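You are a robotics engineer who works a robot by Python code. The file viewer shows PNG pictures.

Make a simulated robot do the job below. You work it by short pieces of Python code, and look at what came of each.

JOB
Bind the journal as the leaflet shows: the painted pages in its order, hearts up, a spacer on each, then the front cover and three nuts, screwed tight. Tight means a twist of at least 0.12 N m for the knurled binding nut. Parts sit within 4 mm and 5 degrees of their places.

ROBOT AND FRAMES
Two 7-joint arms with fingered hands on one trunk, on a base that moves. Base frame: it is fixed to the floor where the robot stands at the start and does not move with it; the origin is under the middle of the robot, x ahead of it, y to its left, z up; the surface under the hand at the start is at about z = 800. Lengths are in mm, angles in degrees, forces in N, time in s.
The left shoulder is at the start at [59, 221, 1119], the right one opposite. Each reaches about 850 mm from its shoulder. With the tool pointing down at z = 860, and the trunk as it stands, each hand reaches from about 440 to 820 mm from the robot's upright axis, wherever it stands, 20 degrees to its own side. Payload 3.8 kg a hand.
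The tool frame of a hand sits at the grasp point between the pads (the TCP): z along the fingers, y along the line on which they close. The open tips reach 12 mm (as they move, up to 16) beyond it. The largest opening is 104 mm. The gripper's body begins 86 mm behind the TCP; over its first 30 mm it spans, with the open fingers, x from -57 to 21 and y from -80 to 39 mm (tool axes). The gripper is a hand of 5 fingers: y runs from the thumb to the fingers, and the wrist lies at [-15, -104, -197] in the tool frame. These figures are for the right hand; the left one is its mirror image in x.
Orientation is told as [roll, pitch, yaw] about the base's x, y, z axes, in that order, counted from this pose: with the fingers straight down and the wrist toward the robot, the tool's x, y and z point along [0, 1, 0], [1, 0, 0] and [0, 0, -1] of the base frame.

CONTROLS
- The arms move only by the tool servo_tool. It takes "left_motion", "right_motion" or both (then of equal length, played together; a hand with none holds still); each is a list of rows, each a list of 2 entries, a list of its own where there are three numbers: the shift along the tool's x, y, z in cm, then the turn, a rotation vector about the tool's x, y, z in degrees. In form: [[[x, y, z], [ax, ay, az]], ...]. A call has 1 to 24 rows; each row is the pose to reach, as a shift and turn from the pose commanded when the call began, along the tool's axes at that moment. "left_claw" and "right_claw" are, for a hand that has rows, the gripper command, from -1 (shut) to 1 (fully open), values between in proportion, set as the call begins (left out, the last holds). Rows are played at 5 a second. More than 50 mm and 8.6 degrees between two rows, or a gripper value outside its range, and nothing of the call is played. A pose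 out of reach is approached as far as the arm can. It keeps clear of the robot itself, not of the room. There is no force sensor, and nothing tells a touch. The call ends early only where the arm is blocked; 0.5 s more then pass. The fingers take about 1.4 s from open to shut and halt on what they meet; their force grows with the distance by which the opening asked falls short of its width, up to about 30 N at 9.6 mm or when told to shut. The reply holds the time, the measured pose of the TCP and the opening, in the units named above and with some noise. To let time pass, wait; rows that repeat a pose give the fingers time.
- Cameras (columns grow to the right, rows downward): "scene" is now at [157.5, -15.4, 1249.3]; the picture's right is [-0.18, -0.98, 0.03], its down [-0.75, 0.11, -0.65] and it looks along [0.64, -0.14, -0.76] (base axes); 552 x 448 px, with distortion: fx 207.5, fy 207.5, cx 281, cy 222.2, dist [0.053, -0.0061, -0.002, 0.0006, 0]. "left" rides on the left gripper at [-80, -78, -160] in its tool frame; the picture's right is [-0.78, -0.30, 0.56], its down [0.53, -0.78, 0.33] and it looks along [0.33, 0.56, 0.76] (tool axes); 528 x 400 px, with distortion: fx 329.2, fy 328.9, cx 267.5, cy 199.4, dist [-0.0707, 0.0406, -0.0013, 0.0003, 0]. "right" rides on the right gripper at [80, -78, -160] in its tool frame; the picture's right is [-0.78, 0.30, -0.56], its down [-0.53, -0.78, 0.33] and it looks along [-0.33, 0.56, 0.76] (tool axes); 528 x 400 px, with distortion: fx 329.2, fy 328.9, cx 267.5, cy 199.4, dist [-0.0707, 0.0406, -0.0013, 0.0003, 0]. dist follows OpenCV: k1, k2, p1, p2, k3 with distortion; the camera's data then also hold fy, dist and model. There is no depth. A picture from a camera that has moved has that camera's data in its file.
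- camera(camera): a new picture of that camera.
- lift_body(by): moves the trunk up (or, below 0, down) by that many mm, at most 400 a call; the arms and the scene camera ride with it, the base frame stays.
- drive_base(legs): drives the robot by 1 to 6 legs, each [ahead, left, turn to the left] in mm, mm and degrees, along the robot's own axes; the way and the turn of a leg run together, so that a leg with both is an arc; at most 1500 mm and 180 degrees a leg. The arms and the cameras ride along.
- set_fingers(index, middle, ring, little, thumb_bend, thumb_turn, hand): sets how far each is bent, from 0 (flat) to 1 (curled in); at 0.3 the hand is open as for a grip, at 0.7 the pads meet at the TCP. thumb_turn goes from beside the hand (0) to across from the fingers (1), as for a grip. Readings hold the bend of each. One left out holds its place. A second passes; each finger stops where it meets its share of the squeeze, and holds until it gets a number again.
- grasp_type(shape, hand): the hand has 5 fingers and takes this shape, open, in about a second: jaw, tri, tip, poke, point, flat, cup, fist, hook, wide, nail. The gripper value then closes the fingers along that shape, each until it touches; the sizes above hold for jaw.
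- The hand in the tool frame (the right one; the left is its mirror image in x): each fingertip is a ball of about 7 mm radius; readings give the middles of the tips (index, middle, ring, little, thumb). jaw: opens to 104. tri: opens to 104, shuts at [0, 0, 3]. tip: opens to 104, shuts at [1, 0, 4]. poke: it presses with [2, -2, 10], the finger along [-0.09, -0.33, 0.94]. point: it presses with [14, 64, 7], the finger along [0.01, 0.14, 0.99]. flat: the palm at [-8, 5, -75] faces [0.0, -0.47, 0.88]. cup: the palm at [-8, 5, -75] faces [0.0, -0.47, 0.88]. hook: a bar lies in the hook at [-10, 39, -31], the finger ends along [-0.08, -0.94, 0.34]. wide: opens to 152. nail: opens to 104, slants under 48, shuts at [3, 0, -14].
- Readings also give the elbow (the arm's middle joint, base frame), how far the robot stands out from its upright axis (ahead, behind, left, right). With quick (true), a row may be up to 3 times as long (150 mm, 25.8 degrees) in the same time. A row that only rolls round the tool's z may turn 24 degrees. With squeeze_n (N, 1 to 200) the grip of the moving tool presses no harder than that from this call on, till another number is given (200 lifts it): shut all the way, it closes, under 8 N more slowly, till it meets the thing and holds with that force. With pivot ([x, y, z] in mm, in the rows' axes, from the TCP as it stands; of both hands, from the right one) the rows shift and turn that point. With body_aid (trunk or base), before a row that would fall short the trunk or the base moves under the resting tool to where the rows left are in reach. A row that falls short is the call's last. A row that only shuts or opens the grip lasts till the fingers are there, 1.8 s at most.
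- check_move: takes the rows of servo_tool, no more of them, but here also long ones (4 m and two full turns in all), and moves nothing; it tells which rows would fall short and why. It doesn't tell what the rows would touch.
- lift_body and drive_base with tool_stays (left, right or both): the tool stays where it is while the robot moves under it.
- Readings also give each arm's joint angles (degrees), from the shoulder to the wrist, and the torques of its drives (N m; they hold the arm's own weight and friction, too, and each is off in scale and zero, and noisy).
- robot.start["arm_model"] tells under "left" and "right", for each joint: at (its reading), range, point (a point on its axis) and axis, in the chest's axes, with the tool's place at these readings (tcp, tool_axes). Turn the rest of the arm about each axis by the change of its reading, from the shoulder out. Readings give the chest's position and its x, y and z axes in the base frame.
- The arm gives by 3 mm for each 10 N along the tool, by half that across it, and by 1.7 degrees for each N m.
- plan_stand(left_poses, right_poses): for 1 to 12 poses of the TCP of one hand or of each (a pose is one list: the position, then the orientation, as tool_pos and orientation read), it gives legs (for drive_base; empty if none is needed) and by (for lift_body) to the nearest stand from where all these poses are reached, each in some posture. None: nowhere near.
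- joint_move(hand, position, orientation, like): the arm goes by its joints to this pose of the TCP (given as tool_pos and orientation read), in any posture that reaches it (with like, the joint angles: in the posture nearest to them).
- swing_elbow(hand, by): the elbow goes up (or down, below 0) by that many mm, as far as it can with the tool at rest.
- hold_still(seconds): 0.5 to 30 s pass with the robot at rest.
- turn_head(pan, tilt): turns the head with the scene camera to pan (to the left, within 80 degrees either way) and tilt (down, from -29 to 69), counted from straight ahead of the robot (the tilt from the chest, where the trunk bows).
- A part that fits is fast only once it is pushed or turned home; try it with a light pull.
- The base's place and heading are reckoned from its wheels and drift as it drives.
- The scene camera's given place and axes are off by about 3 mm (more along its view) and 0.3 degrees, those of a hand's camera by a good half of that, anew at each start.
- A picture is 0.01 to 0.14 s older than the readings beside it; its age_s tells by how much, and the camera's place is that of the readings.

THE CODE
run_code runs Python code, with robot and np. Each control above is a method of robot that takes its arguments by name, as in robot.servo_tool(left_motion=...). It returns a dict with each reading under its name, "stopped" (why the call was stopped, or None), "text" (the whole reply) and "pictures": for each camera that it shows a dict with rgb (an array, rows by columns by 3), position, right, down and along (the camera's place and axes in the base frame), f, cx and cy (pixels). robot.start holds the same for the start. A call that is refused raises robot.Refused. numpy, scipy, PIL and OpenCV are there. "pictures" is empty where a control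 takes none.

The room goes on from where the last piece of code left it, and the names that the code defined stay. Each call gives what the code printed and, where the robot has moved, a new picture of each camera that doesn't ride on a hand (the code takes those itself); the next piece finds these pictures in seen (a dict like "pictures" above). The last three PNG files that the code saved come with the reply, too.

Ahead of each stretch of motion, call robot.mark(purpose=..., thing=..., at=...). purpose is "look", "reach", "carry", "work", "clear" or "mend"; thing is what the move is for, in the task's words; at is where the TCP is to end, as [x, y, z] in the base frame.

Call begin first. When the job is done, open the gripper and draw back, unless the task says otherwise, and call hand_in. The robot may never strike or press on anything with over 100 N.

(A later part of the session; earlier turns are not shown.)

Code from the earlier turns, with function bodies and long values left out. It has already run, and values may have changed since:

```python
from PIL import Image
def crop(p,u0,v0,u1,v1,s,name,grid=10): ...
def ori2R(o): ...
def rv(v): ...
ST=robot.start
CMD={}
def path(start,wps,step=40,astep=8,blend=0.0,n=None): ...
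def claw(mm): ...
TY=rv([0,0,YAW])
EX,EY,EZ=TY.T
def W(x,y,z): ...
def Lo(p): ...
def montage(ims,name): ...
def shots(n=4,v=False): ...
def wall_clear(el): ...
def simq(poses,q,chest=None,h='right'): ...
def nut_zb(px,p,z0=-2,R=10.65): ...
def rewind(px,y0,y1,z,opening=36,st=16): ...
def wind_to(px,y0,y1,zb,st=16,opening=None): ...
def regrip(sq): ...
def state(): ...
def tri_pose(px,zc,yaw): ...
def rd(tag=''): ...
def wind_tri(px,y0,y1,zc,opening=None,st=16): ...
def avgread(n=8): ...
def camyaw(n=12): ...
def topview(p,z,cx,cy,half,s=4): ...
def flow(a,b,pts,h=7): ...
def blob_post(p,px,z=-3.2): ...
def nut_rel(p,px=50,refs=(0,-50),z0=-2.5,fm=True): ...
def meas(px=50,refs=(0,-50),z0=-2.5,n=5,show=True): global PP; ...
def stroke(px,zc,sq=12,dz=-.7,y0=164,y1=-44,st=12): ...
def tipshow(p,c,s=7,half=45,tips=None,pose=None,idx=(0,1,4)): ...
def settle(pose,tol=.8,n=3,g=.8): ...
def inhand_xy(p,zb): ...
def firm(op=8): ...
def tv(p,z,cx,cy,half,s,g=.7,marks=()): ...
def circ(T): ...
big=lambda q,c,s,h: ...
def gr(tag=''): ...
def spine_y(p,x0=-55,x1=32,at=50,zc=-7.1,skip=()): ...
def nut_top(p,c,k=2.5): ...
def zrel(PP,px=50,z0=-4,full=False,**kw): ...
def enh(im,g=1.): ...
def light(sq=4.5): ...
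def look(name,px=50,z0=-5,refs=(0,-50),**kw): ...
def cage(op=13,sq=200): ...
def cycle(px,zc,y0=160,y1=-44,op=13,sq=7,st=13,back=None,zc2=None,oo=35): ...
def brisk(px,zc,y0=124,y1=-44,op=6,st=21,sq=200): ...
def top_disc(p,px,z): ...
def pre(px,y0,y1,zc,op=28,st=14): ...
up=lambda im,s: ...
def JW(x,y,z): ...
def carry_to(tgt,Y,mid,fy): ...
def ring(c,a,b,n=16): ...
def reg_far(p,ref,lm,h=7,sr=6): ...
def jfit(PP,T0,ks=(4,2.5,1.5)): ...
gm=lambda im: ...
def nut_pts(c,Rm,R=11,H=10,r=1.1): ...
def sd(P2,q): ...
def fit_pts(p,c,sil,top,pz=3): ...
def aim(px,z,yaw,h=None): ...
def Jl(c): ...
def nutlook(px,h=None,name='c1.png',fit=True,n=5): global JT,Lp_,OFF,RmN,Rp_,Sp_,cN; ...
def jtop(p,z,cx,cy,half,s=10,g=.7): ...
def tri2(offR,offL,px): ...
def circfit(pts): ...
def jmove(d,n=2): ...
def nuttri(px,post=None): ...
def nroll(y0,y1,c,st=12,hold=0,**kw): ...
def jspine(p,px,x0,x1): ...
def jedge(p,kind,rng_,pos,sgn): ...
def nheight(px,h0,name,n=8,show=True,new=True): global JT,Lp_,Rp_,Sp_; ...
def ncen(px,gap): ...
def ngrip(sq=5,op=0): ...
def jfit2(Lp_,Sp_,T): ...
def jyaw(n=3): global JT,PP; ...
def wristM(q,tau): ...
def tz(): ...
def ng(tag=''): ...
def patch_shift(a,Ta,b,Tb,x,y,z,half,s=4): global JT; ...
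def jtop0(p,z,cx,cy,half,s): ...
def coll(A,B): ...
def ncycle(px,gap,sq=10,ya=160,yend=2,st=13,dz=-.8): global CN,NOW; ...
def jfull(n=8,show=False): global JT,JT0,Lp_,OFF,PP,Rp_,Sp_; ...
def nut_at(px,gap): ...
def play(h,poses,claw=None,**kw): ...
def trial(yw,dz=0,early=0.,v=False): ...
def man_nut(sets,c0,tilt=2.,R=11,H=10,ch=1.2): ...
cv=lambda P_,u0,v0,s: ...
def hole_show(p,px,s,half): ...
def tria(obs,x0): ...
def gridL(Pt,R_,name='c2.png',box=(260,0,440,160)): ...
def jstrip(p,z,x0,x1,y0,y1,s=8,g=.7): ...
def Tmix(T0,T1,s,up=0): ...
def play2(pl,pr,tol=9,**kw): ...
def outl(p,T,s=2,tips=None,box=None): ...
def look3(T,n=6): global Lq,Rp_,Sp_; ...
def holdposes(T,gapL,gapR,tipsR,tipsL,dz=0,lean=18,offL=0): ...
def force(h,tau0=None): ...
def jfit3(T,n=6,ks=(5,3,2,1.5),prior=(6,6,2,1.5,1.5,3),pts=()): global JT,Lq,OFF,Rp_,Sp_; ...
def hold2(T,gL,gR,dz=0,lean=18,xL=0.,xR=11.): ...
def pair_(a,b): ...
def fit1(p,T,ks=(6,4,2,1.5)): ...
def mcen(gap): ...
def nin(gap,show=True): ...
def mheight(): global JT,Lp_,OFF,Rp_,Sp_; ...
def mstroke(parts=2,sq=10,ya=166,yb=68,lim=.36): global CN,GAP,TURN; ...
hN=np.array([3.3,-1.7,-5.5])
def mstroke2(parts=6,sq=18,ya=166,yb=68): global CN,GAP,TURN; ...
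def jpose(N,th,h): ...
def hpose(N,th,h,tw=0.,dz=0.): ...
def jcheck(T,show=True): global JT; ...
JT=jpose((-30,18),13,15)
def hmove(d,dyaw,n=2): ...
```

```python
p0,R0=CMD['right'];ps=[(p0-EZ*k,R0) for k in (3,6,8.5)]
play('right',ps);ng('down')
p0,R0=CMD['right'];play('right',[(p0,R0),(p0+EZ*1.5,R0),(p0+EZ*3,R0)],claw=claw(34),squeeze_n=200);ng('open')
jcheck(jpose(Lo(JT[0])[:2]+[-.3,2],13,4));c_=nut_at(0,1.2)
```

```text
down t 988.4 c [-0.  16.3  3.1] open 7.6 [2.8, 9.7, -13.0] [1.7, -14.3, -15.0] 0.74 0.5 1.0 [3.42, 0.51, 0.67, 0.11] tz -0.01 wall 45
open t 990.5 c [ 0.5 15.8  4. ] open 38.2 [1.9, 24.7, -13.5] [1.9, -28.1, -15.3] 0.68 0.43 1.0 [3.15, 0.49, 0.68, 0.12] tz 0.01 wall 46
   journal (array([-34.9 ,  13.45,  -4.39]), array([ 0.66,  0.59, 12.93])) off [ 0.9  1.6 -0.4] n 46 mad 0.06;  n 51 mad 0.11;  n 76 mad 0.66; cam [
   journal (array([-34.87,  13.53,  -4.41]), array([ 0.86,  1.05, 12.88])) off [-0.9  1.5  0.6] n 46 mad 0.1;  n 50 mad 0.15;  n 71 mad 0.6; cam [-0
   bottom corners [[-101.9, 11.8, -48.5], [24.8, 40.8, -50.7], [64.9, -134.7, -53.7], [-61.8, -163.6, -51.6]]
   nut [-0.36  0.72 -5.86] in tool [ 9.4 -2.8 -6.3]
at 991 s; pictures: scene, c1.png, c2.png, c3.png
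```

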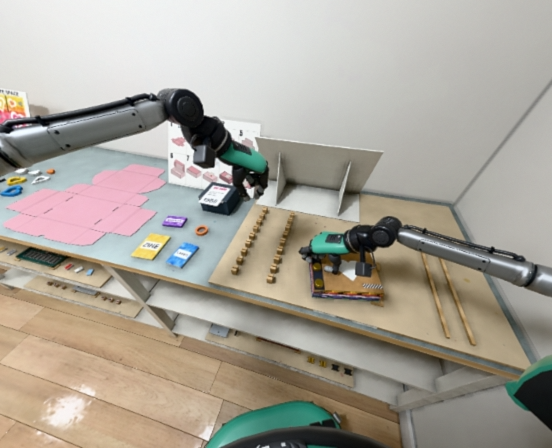

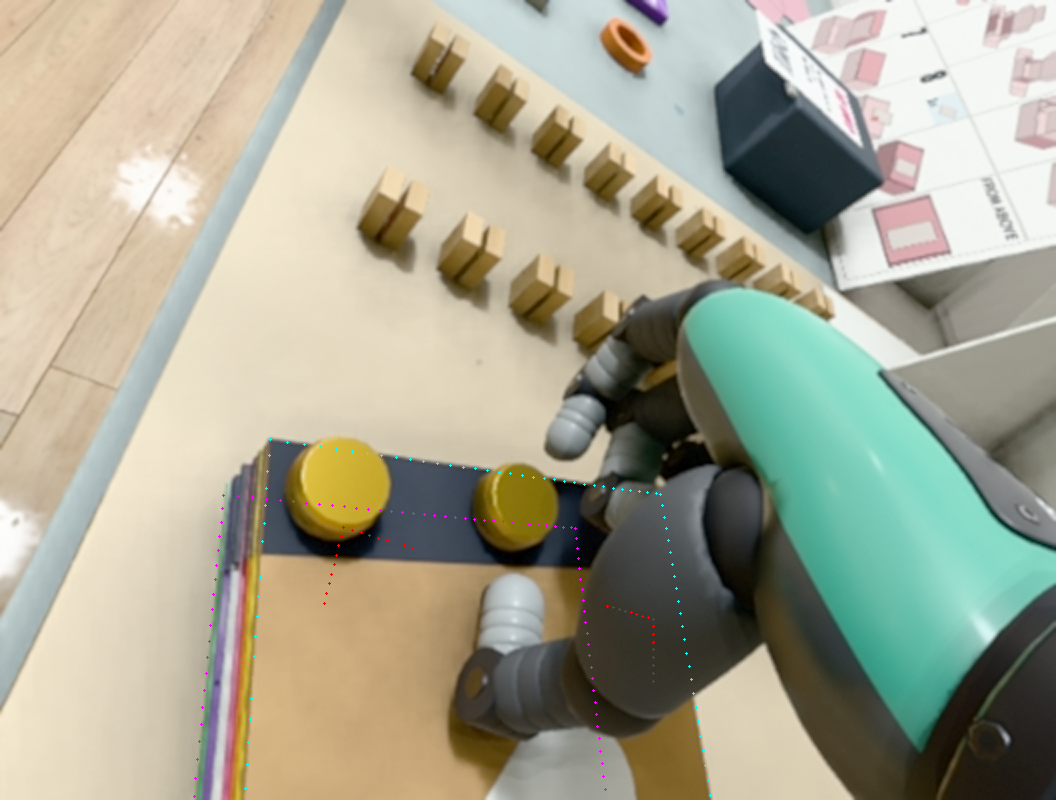

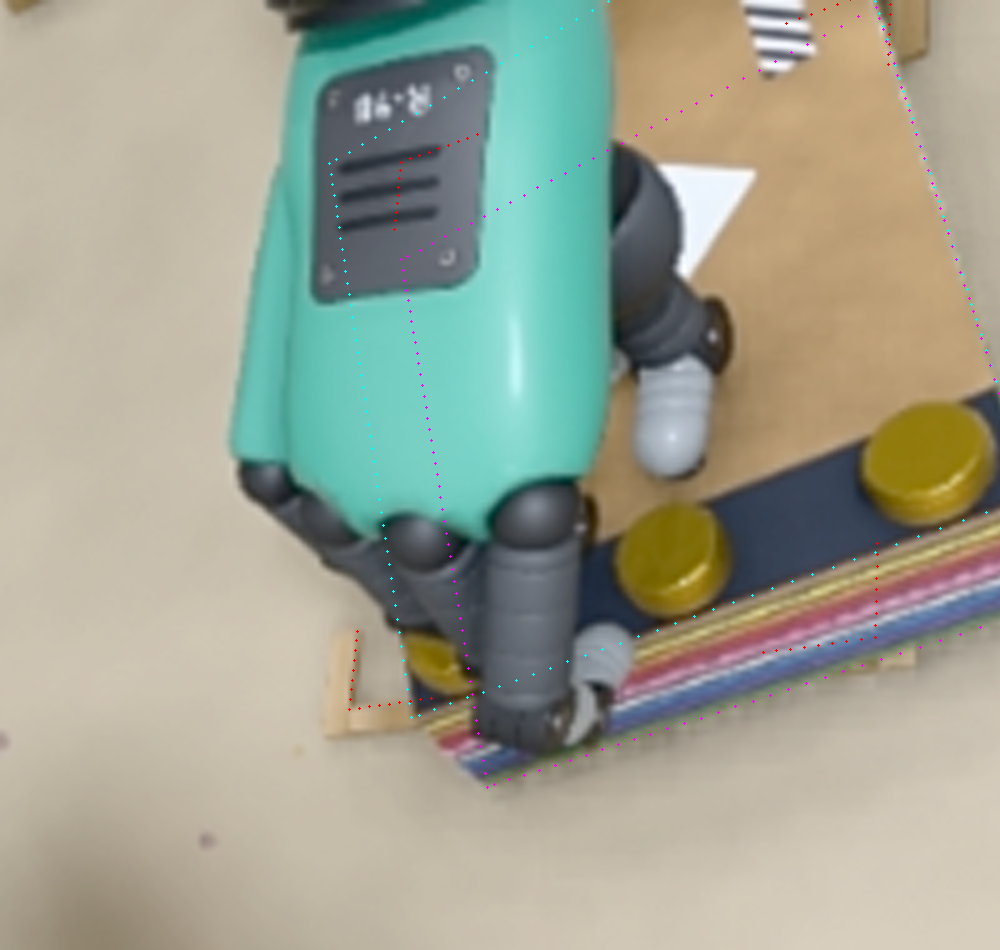

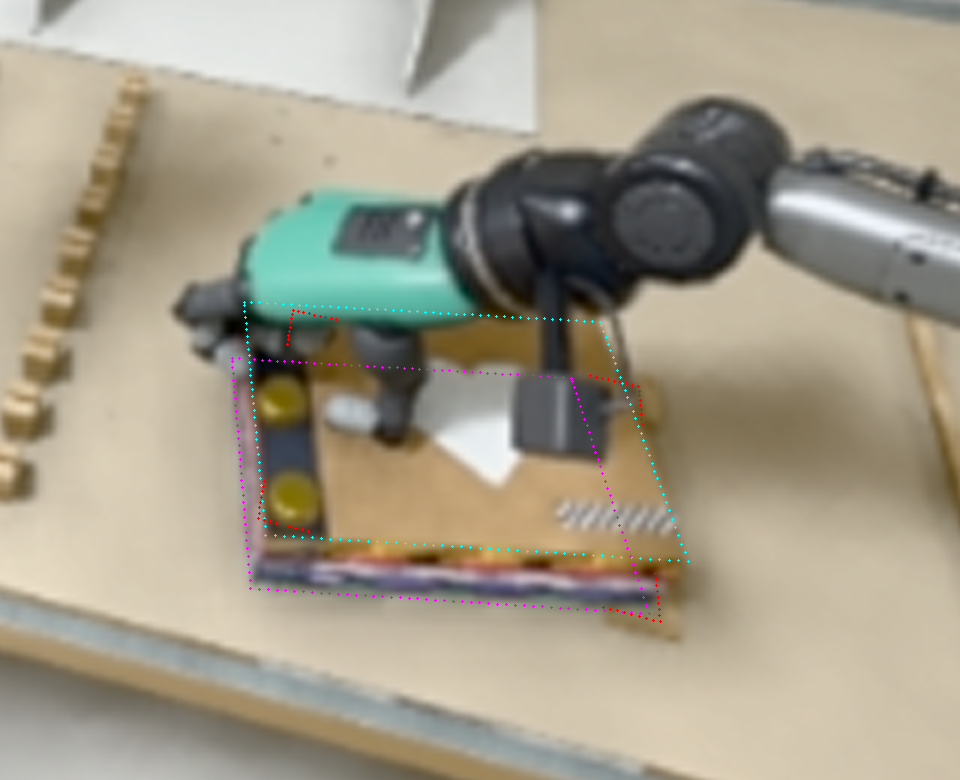

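```python
cn_=nut_at(-50,1.2);cm_=nut_at(0,1.2);d=Lo(cm_)-Lo(cn_);print('posts',Lo(cm_).round(1),np.degrees(np.arctan2(d[1],d[0])).round(2))
PXY=tuple(Jl(cm_)[:2]);CN=cm_-np.array([-.6,.8,.3])+EZ*.2;hN=np.array([3.0,-1.7,-5.5])
p0,R0=CMD['right'];Rn=ori2R([0,0,101]);ps=path((p0,R0),[(CN-Rn@hN,Rn)],astep=8)
Q,E,t=simq(ps,ST['right_joint angles']);print(t,len(ps));assert min(wall_clear(e) for e in E)>34
play('right',ps);ng();c_,h_=nin(1.2)
```

```text
nut [-50.17   0.44  -5.81] in tool [ 54.7 -23.5  -8.4]
   nut [-0.36  0.72 -5.86] in tool [ 9.4 -2.8 -6.3]
posts [-35.3  14.1  -1.7] 13.2
wall 54 table 219 err 0.0 min|j6| 44 margin [104, 82, 91, 34, 71, 56, 119] maxdq 9 4
 t 991.8 c [ 3.2 -1.8 -1.4] open 36.2 [1.9, 24.7, -13.5] [2.4, -25.3, -13.9] 0.67 0.44 1.0 [3.27, 0.76, 0.41, 0.23] tz 0.18 wall 82
   nut in tool [ 5.7 -0.4 -6.6] centre in arm axes [-0.1 -1.8  0. ]
at 992 s; pictures: scene, c1.png
```

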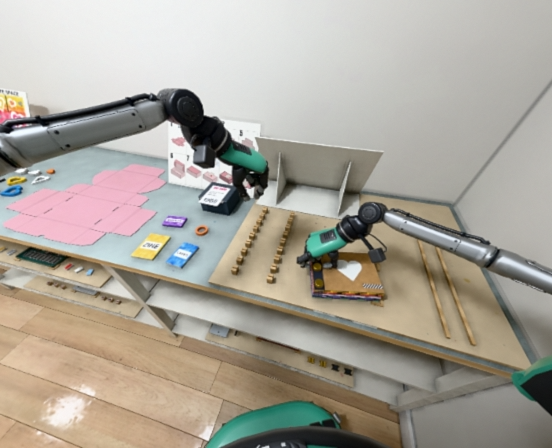

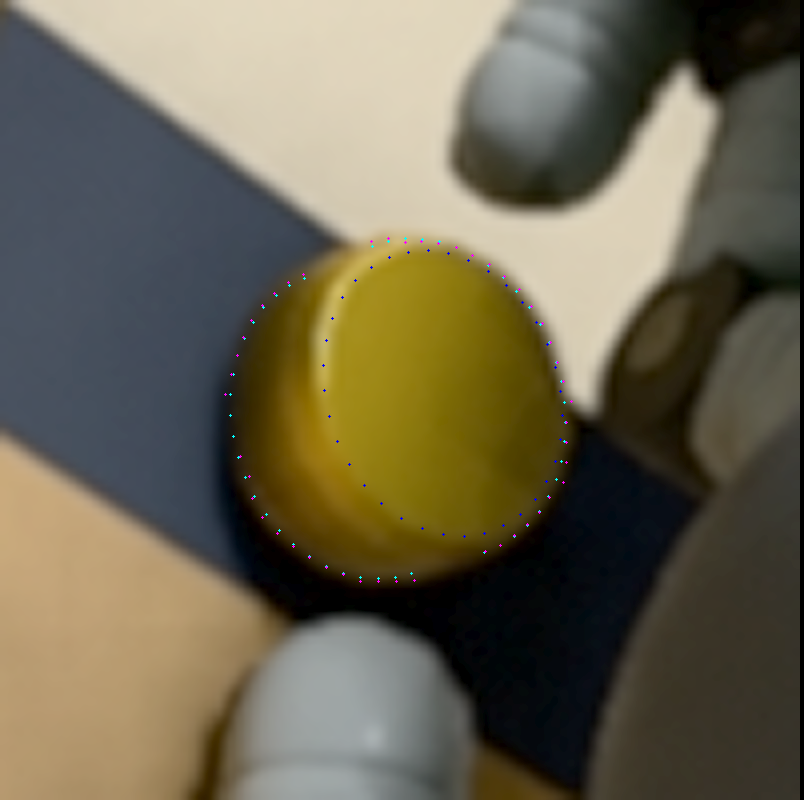

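```python
p0,R0=CMD['right'];pn=p0+R0[:,0]*2.2+R0[:,1]*.5
play('right',[(pn,R0),(pn,R0)]);c_,h_=nin(1.2,False)
assert abs(h_[0]-3)<1.6
CN=pn+R0@hN;ngrip(200,6)
hmove((0,2,6.5),-3,2)
jcheck(jpose(Lo(JT[0])[:2]+[0,2],13,10))
```

```text
nut in tool [ 1.3 -2.2 -5.3] centre in arm axes [ 0.4 -2.4  0. ]
Traceback (most recent call last):
  File "code370", line 3, in <module>
    assert abs(h_[0]-3)<1.6
           ^^^^^^^^^^^^^^^^
AssertionError
at 993 s; pictures: scene
```

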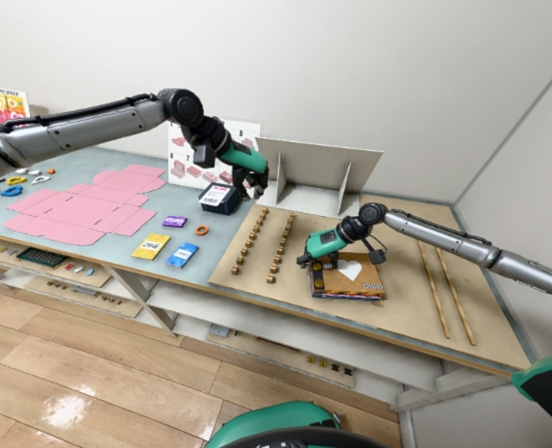

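```python
p0,R0=CMD['right'];pn=p0-R0[:,0]*1.2-EZ*.8;CN=pn+R0@hN
play('right',[(pn,R0)],claw=claw(6),squeeze_n=200);ng('grip')
assert ST['right_opening']>10
hmove((0,2,6.5),-3,2)
jcheck(jpose(Lo(JT[0])[:2]+[0,2],13,10));c_=nut_at(0,1.2)
```

```text
grip t 993.2 c [ 1.5 -0.3 -1.2] open 21.5 [2.9, 16.2, -12.3] [2.9, -16.9, -13.7] 0.72 0.51 1.0 [2.74, 0.81, 0.37, 0.07] tz -0.03 wall 79
moved t 994.1 c [0.  1.1 3.5] open 13.2 [2.7, 13.6, -11.9] [2.4, -17.6, -13.6] 0.73 0.5 1.0 [3.9, 1.46, 0.63, 0.31] tz 0.14 wall 78
   journal (array([-34.75,  14.9 ,  -0.65]), array([ 2.29,  0.36, 12.57])) off [-1.5  1.8  1.8] n 50 mad 0.09;  n 56 mad 0.17;  n 81 mad 0.28; cam [
   journal (array([-34.67,  14.6 ,  -1.19]), array([ 2.17,  0.32, 12.58])) off [-1.4  1.5  1.4] n 50 mad 0.11;  n 57 mad 0.16;  n 82 mad 0.24; cam [
   bottom corners [[-101.3, 14.3, -46.0], [25.6, 42.6, -46.2], [64.8, -132.9, -53.0], [-62.1, -161.2, -52.9]]
   nut [-0.22  0.87 -4.97] in tool [ 0.9 -3.  -5.5]
at 994 s; pictures: scene, c1.png, c2.png, c3.png
```

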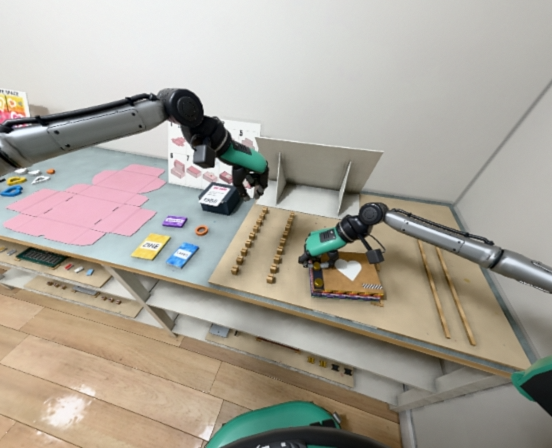

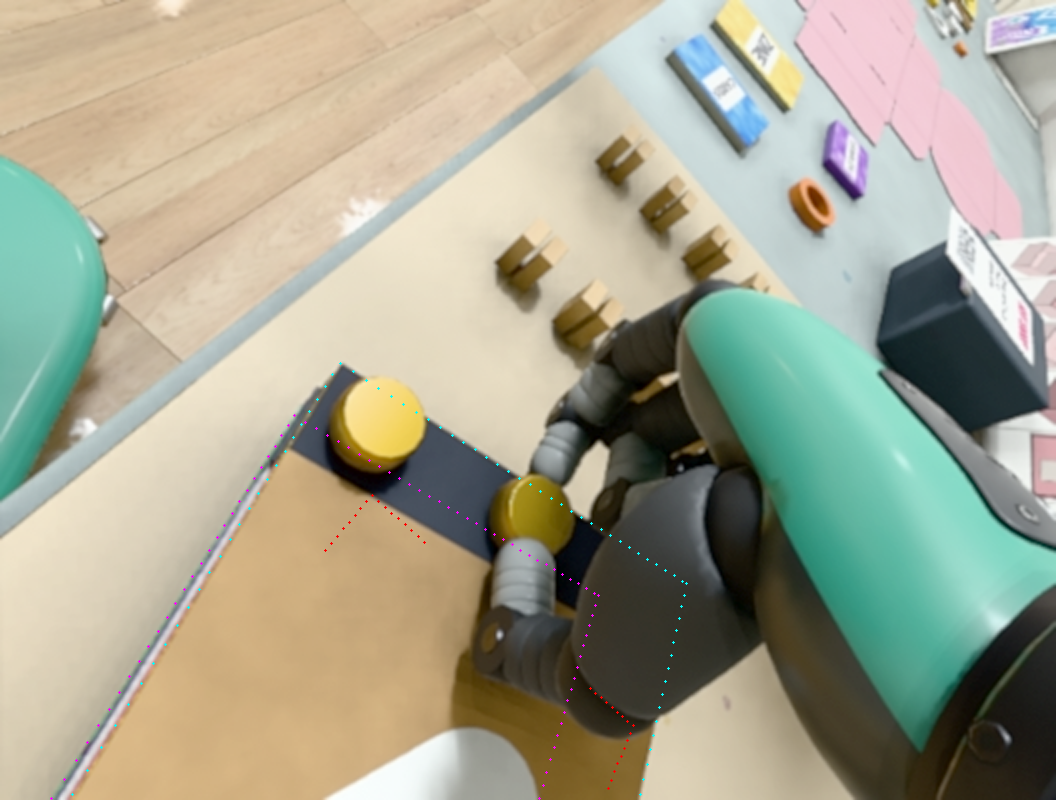

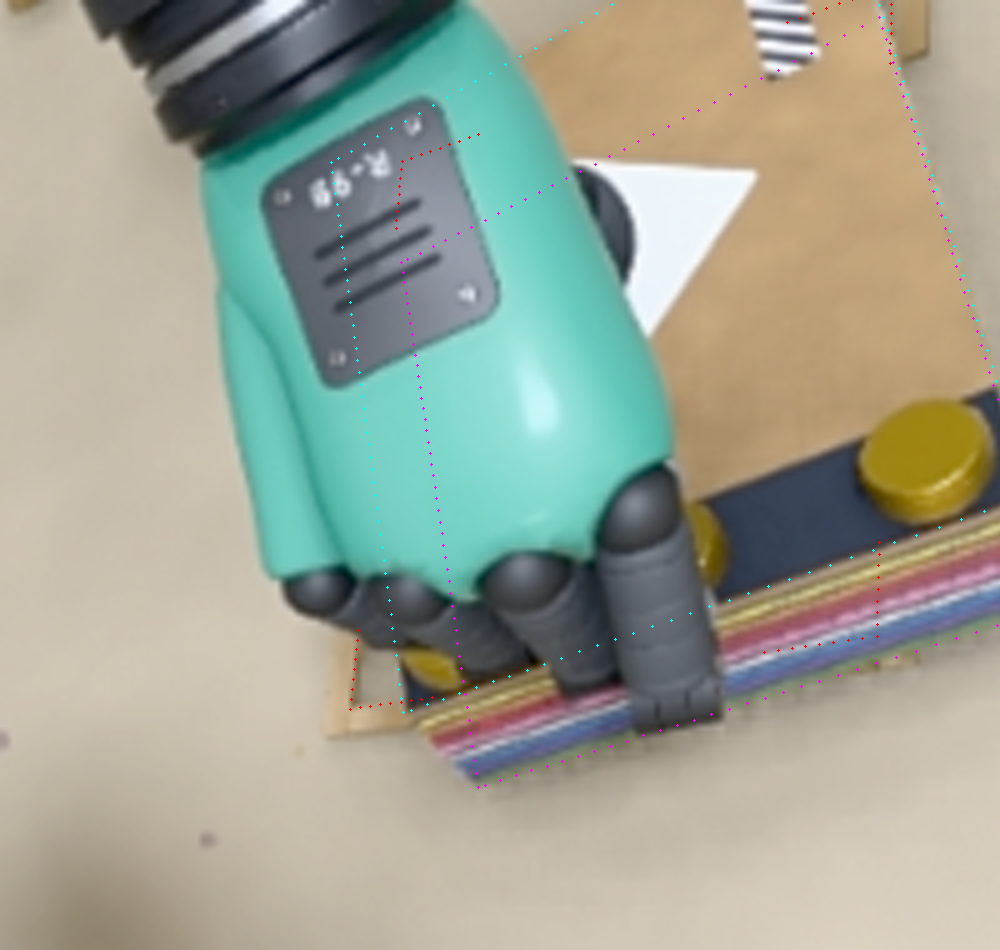

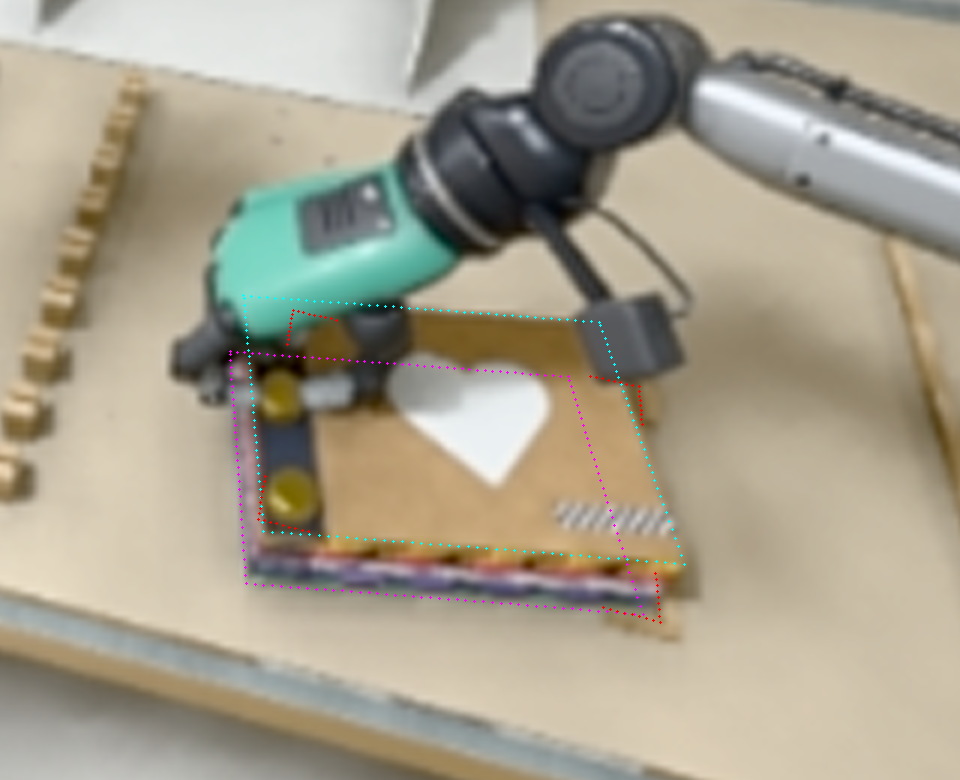

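```python
def hpath(wps):
    p0,R0=CMD['right'];c0=p0+R0@hN;ps=[]
    for d,dy in wps:
        R_=rv([0,0,dy])@R0;ps.append((c0+TY@np.array(d,float)-R_@hN,R_))
    Q,E,t=simq(ps,ST['right_joint angles']);assert min(wall_clear(e) for e in E)>34,t
    play('right',ps);ng('moved')
hpath([((0,3.5,1),-3),((6,5,1.5),-7),((12.6,4.8,1.5),-10),((18.5,3.8,1.5),-12),((23.7,2.5,1.5),-14),((28.5,.7,1.5),-16),((32.3,-1.3,1.5),-17.5)])
jcheck(jpose((-3.2,15.4),1,9));c_=nut_at(0,1.2);print(Lo(c_).round(1))
```

```text
moved t 995.9 c [34.3 -3.8  6.8] open 12.8 [4.4, 14.0, -12.0] [2.4, -17.6, -13.6] 0.73 0.5 1.0 [3.84, 0.98, 0.46, 0.35] tz 0.22 wall 73
   journal (array([-4.22, 12.73,  0.79]), array([ 3.4 , -0.41,  0.04])) off [-3.  -0.2 -0.3] n 44 mad 0.09;  n 64 mad 0.14;  n 64 mad 0.9; cam [-
   journal (array([-4.14, 12.73,  0.98]), array([ 3.54, -1.19,  0.05])) off [-0.1 -0.4 -2. ] n 32 mad 0.11;  n 62 mad 0.16;  n 63 mad 0.73; cam [
   bottom corners [[-68.2, 28.0, -44.9], [61.8, 28.0, -42.2], [62.0, -151.6, -53.3], [-67.9, -151.7, -56.0]]
   nut [ 3.2   1.39 -7.16] in tool [ 2.8  0.1 -5.8]
[-1.  14.   2.6]
at 996 s; pictures: scene, c1.png, c2.png, c3.png
```

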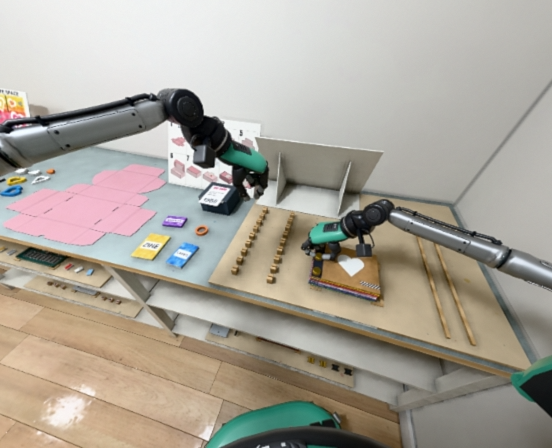

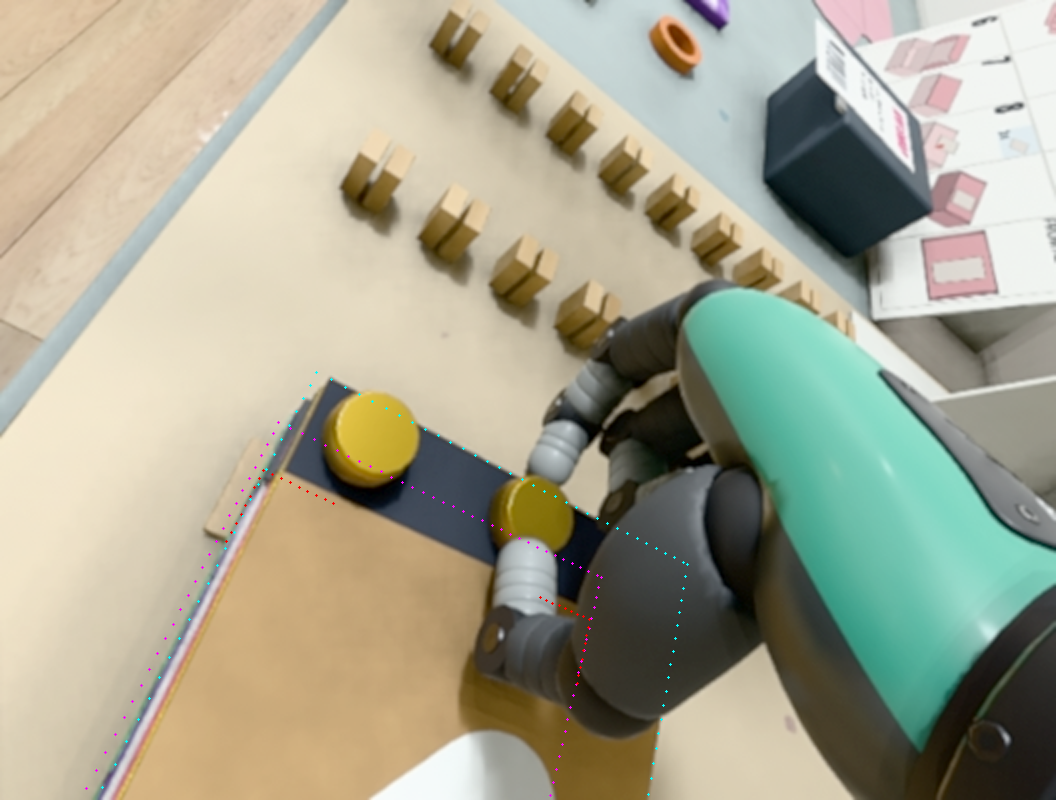

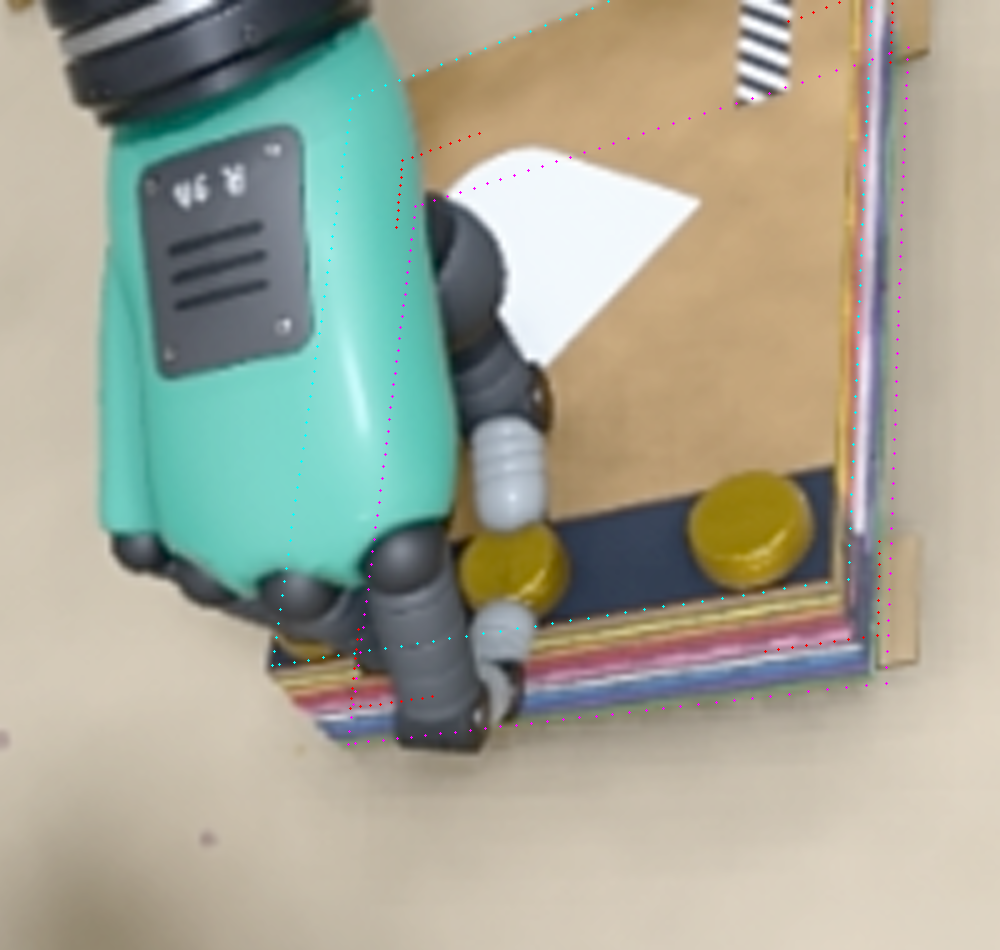

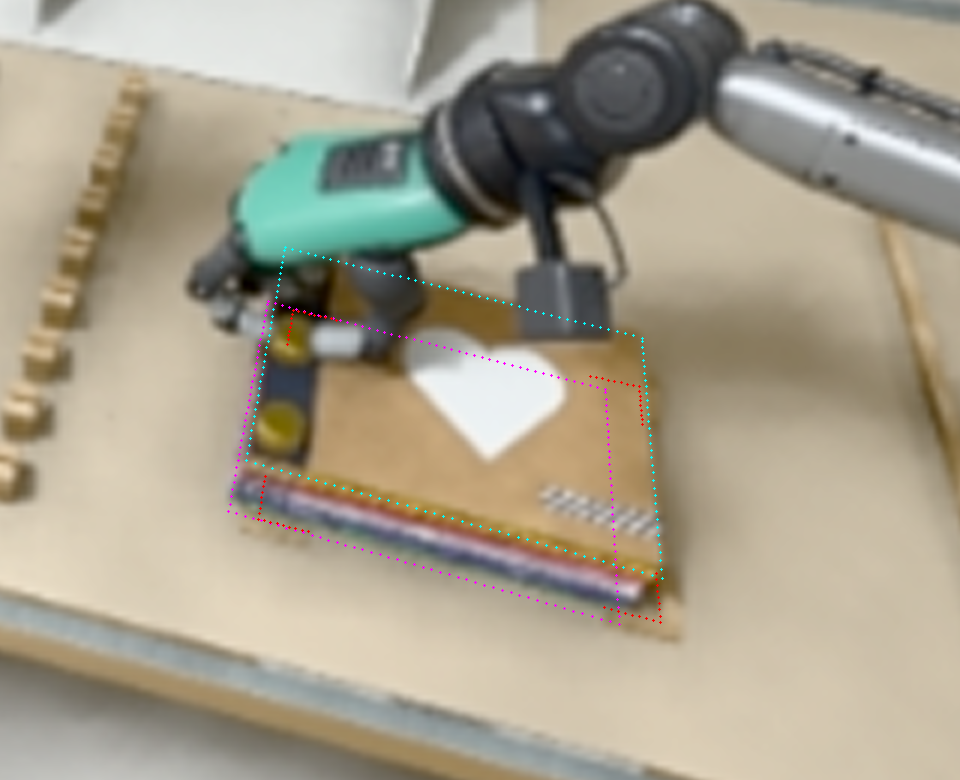

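```python
hpath([((.4,-5,-.5),1),((.8,-10,-1),2),((1.1,-15,-2),3)])
JT=(W(0.2,-2.3,-1),TY@rv([2.6,0,0]));Rp_,Lp_,Sp_=shots(6)
cm_=nut_at(0,1.2);cn_=nut_at(-50,1.2);print(Lo(cm_).round(1),Lo(cn_).round(1))
Image.fromarray(outl(Lp_,JT,6,box=(335,0,495,160))).save('c2.png');Image.fromarray(outl(Sp_,JT,8,box=(295,225,400,320))).save('c3.png')
montage([tv(Lp_,-49.9,-60,5,25,16),tv(Rp_,-49.9,-60,5,25,16)],'c1.png')
```

```text
moved t 996.8 c [ 34.8 -18.6   5.1] open 12.8 [4.4, 14.0, -12.0] [2.0, -17.3, -14.1] 0.73 0.5 1.0 [3.22, 1.03, 0.43, 0.31] tz 0.17 wall 65
   nut [-0.06  0.57 -5.81] in tool [ 3.3 -1.1 -6.8]
   nut [-49.69   0.15  -5.74] in tool [52.9 -3.  -6.9]
[ 0.1 -1.9  1.8] [-49.5  -2.3   1.9]
at 997 s; pictures: scene, c2.png, c3.png, c1.png
```

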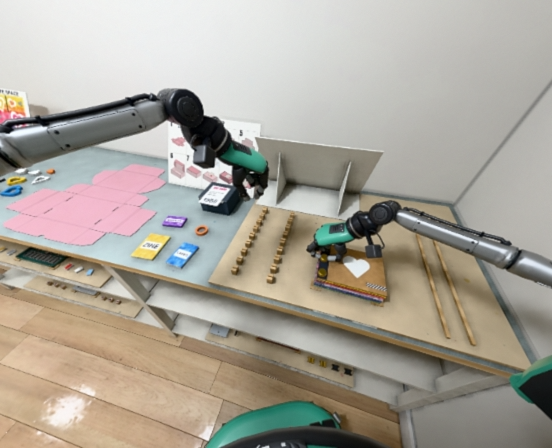

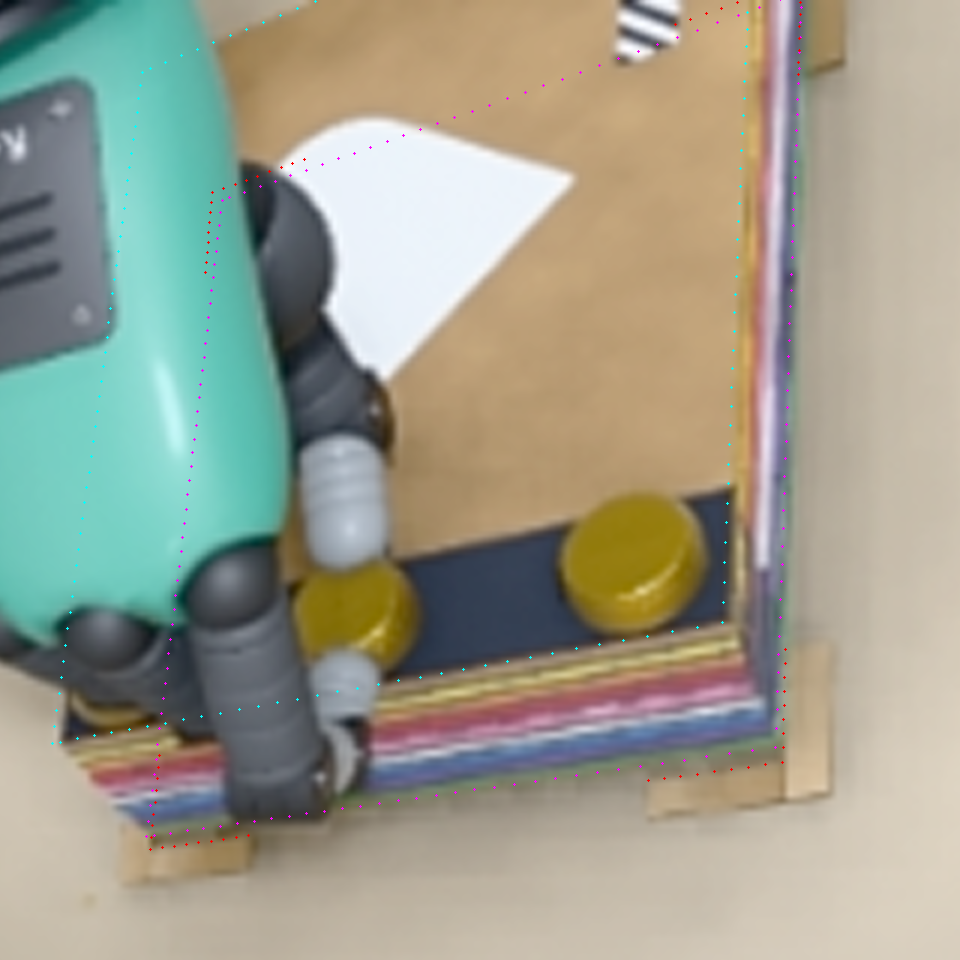

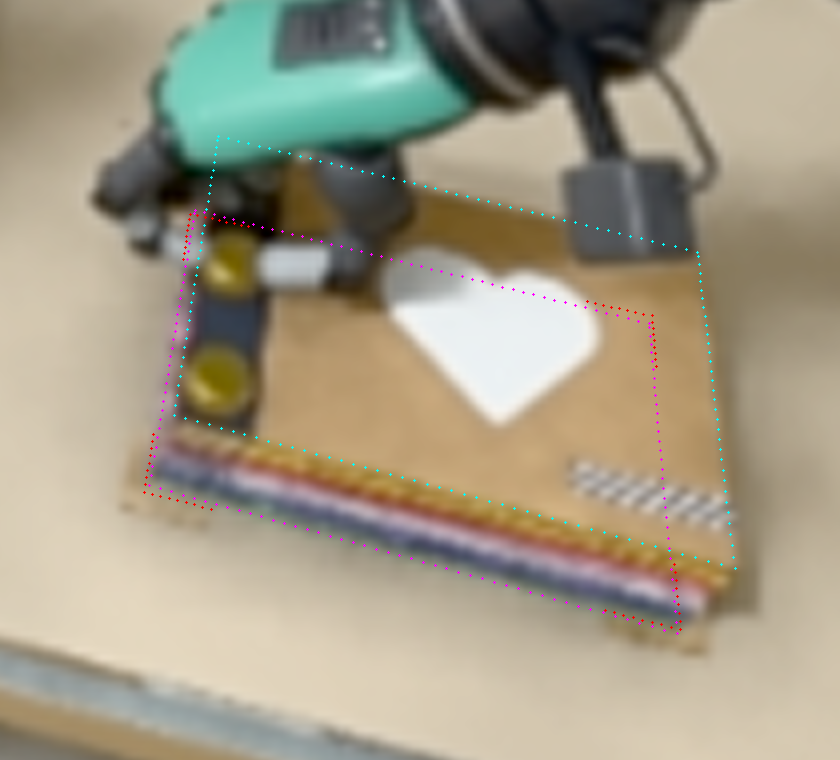

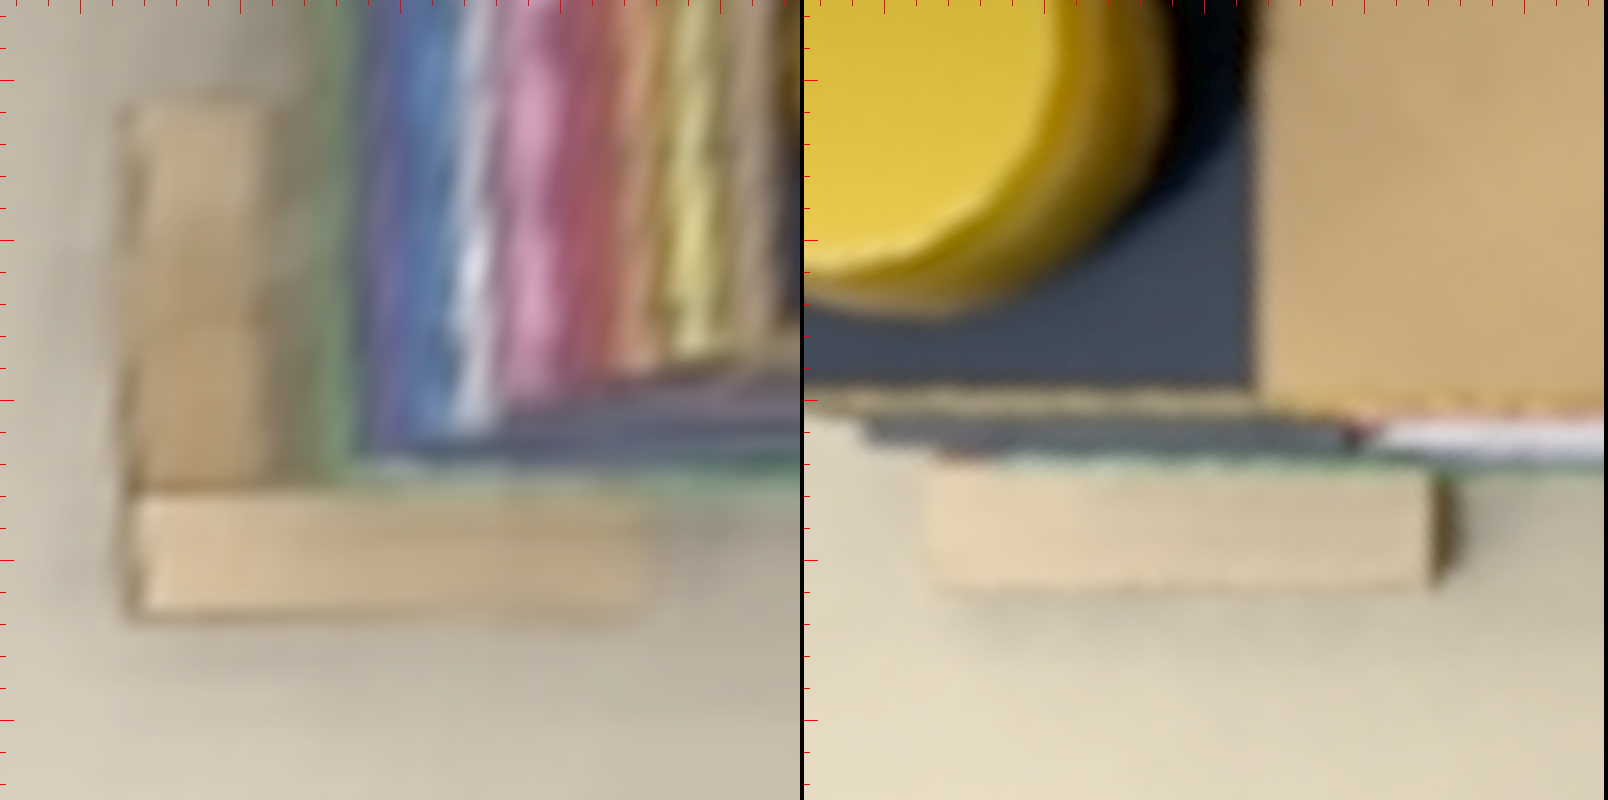

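```python
hpath([((.5,.4,-3),1),((.6,1,-6),2),((.6,1.8,-9.5),2.5)])
JT=(W(0,0,-8.6),TY.copy());Rp_,Lp_,Sp_=shots(6)
cm_=nut_at(0,1.2);cn_=nut_at(-50,1.2);print(Lo(cm_).round(1),Lo(cn_).round(1))
Image.fromarray(outl(Lp_,JT,6,box=(335,0,495,160))).save('c2.png');Image.fromarray(outl(Sp_,JT,8,box=(295,225,400,320))).save('c3.png')
montage([tv(Lp_,-49.9,-60,5,25,16),tv(Lp_,-49.9,60,5,25,16)],'c1.png')
```

```text
moved t 997.7 c [ 35.5 -16.1  -0.6] open 13.4 [3.4, 15.1, -12.2] [3.1, -16.1, -15.1] 0.73 0.5 1.0 [2.68, 0.71, 0.3, 0.22] tz 0.13 wall 69
   nut [ 0.93 -1.03 -4.7 ] in tool [ 3.  -2.8 -6. ]
   nut [-48.84  -0.99  -4.27] in tool [52.7 -2.2 -6.6]
[ 0.9 -1.  -4.7] [-48.8  -1.   -4.3]
at 998 s; pictures: scene, c2.png, c3.png, c1.png
```

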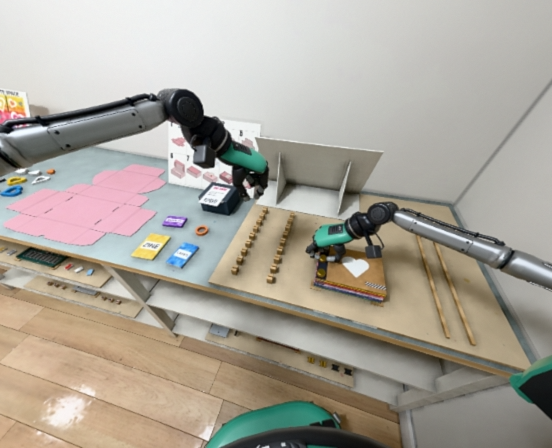

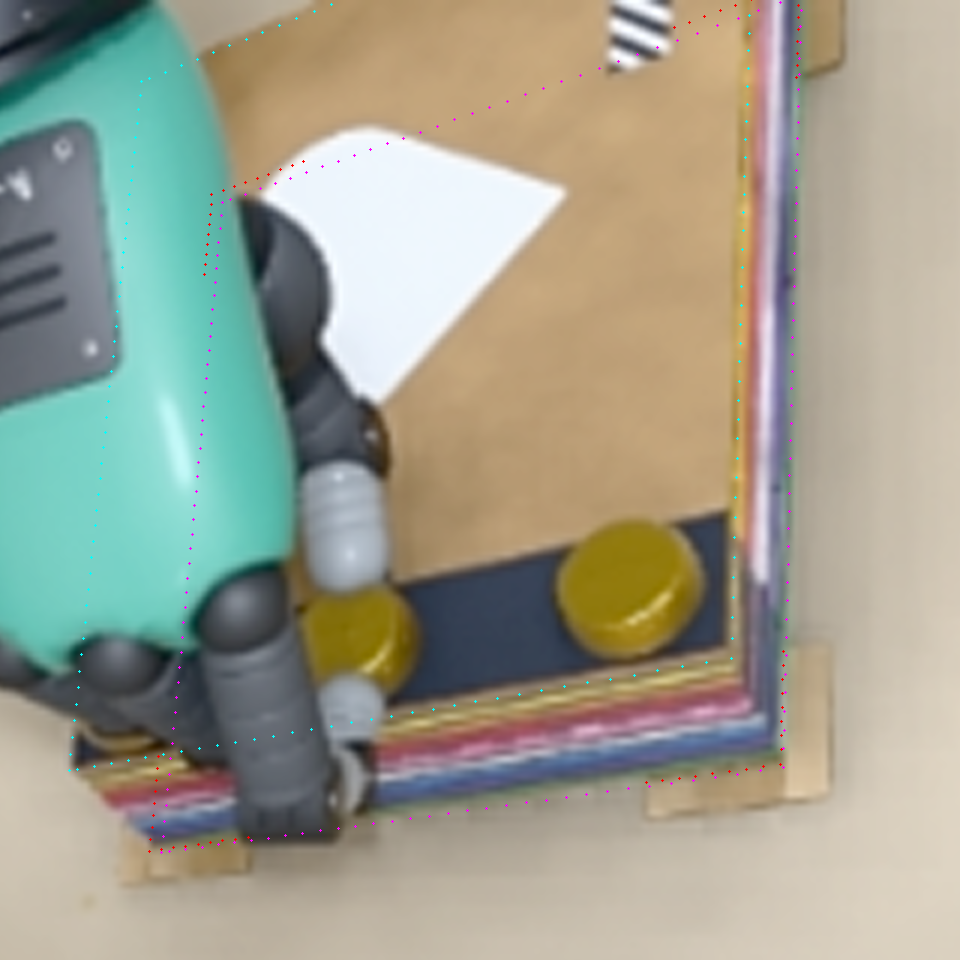

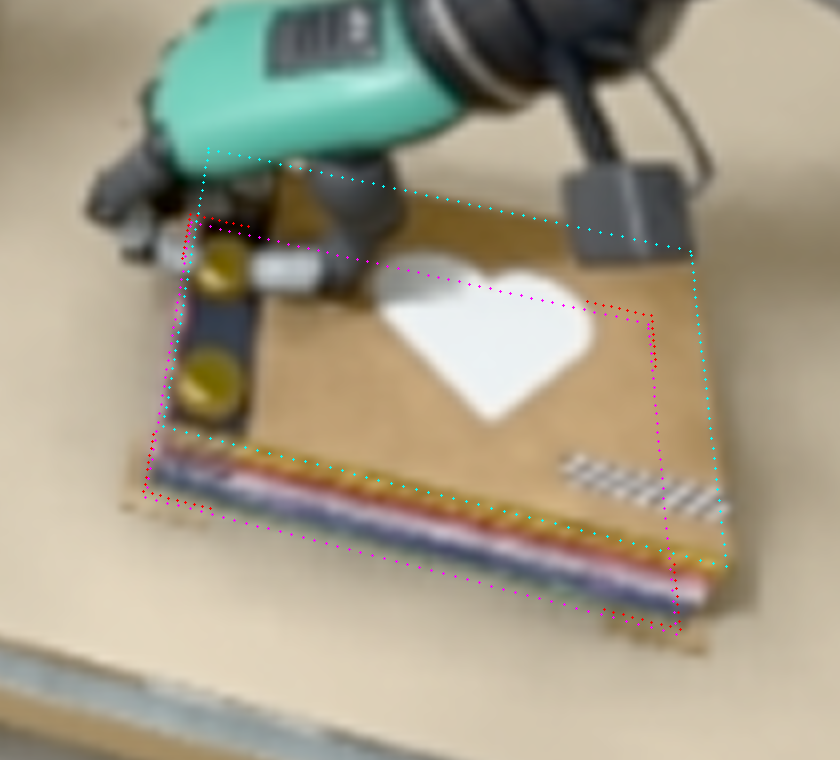

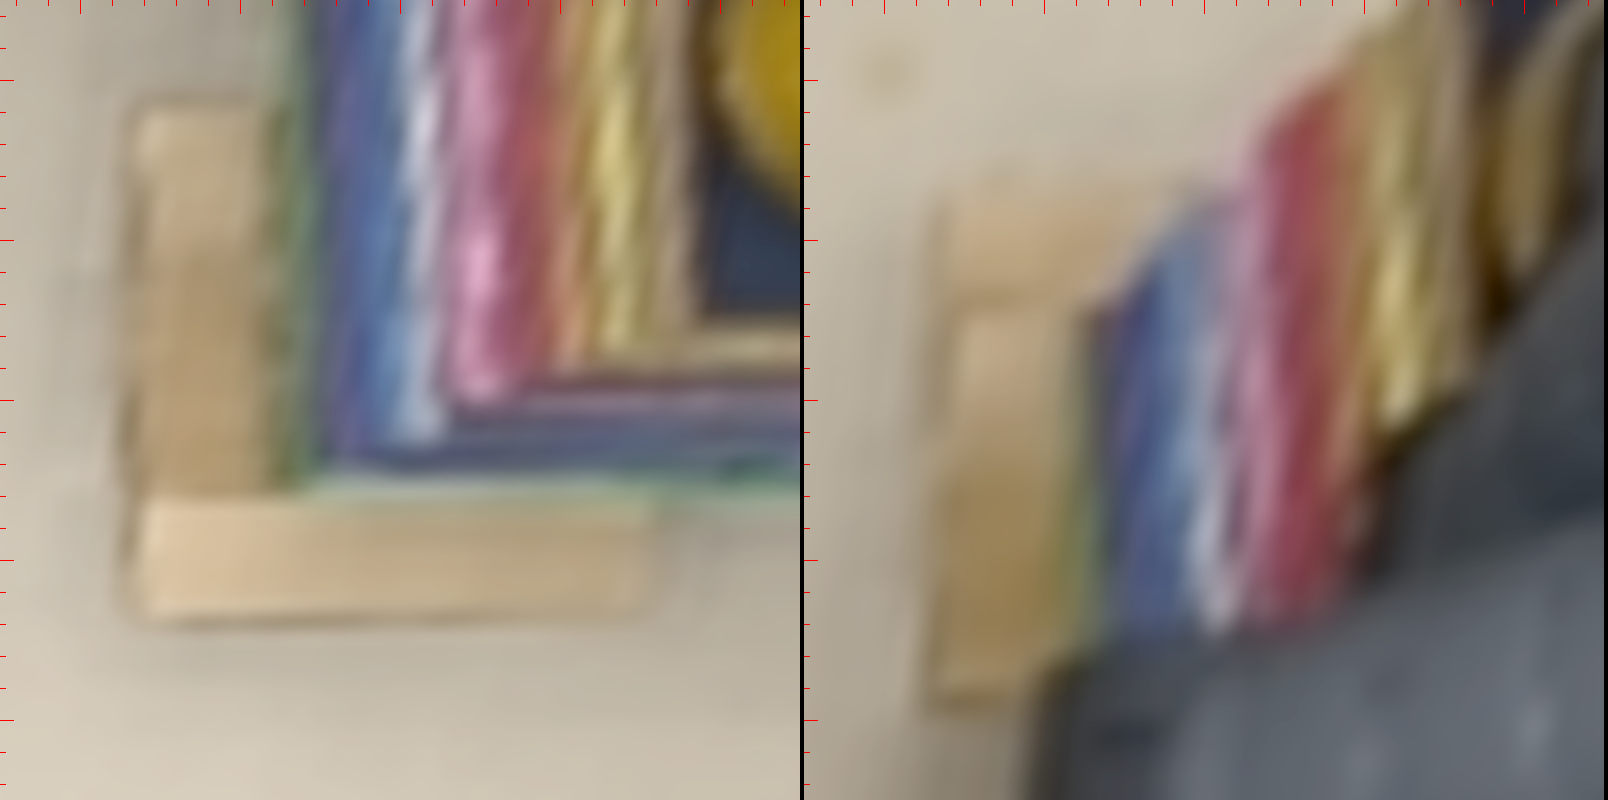

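```python
hmove((0,.3,-2.3),0,1);t0=tz()
robot.mark(purpose='work',thing='third knurled binding nut: check that it is tight',at=[float(v) for v in CMD['right'][0]])
for k in range(3):
    hmove((0,0,0),-6,1);T=ST['right_fingertips']
    if ST['right_opening']<9.5 or tz()>.36 or T[0][0]-T[4][0]>5.5: break
Rp_,Lp_,Sp_=shots(6);cm_=nut_at(0,1.2);cn_=nut_at(-50,1.2);print(Lo(cm_).round(1),Lo(cn_).round(1),ST['right_orientation'])
Image.fromarray(outl(Lp_,JT,6,box=(335,0,495,160))).save('c2.png');crop(dict(Rp_,rgb=gm(Rp_['rgb'])),205,170,345,330,6,'c1.png')
```

```text
moved t 998.3 c [ 35.5 -16.1  -0.8] open 13.5 [3.4, 15.1, -12.2] [3.1, -16.1, -15.1] 0.73 0.5 1.0 [2.51, 0.52, 0.27, 0.25] tz 0.21 wall 71
moved t 999.0 c [ 33.9 -16.5  -0.9] open 13.4 [3.1, 13.6, -12.2] [1.1, -18.1, -15.2] 0.73 0.5 1.0 [1.76, 0.03, 0.55, 0.3] tz 0.4 wall 63
   nut [ 1.43 -0.28 -3.83] in tool [ 1.  -1.4 -7.1]
   nut [-48.32  -0.44  -2.81] in tool [50.5 -5.7 -8.4]
[ 1.4 -0.3 -3.8] [-48.3  -0.4  -2.8] [-0.3, -0.2, 80.4]
at 999 s; pictures: scene, c2.png, c1.png
```

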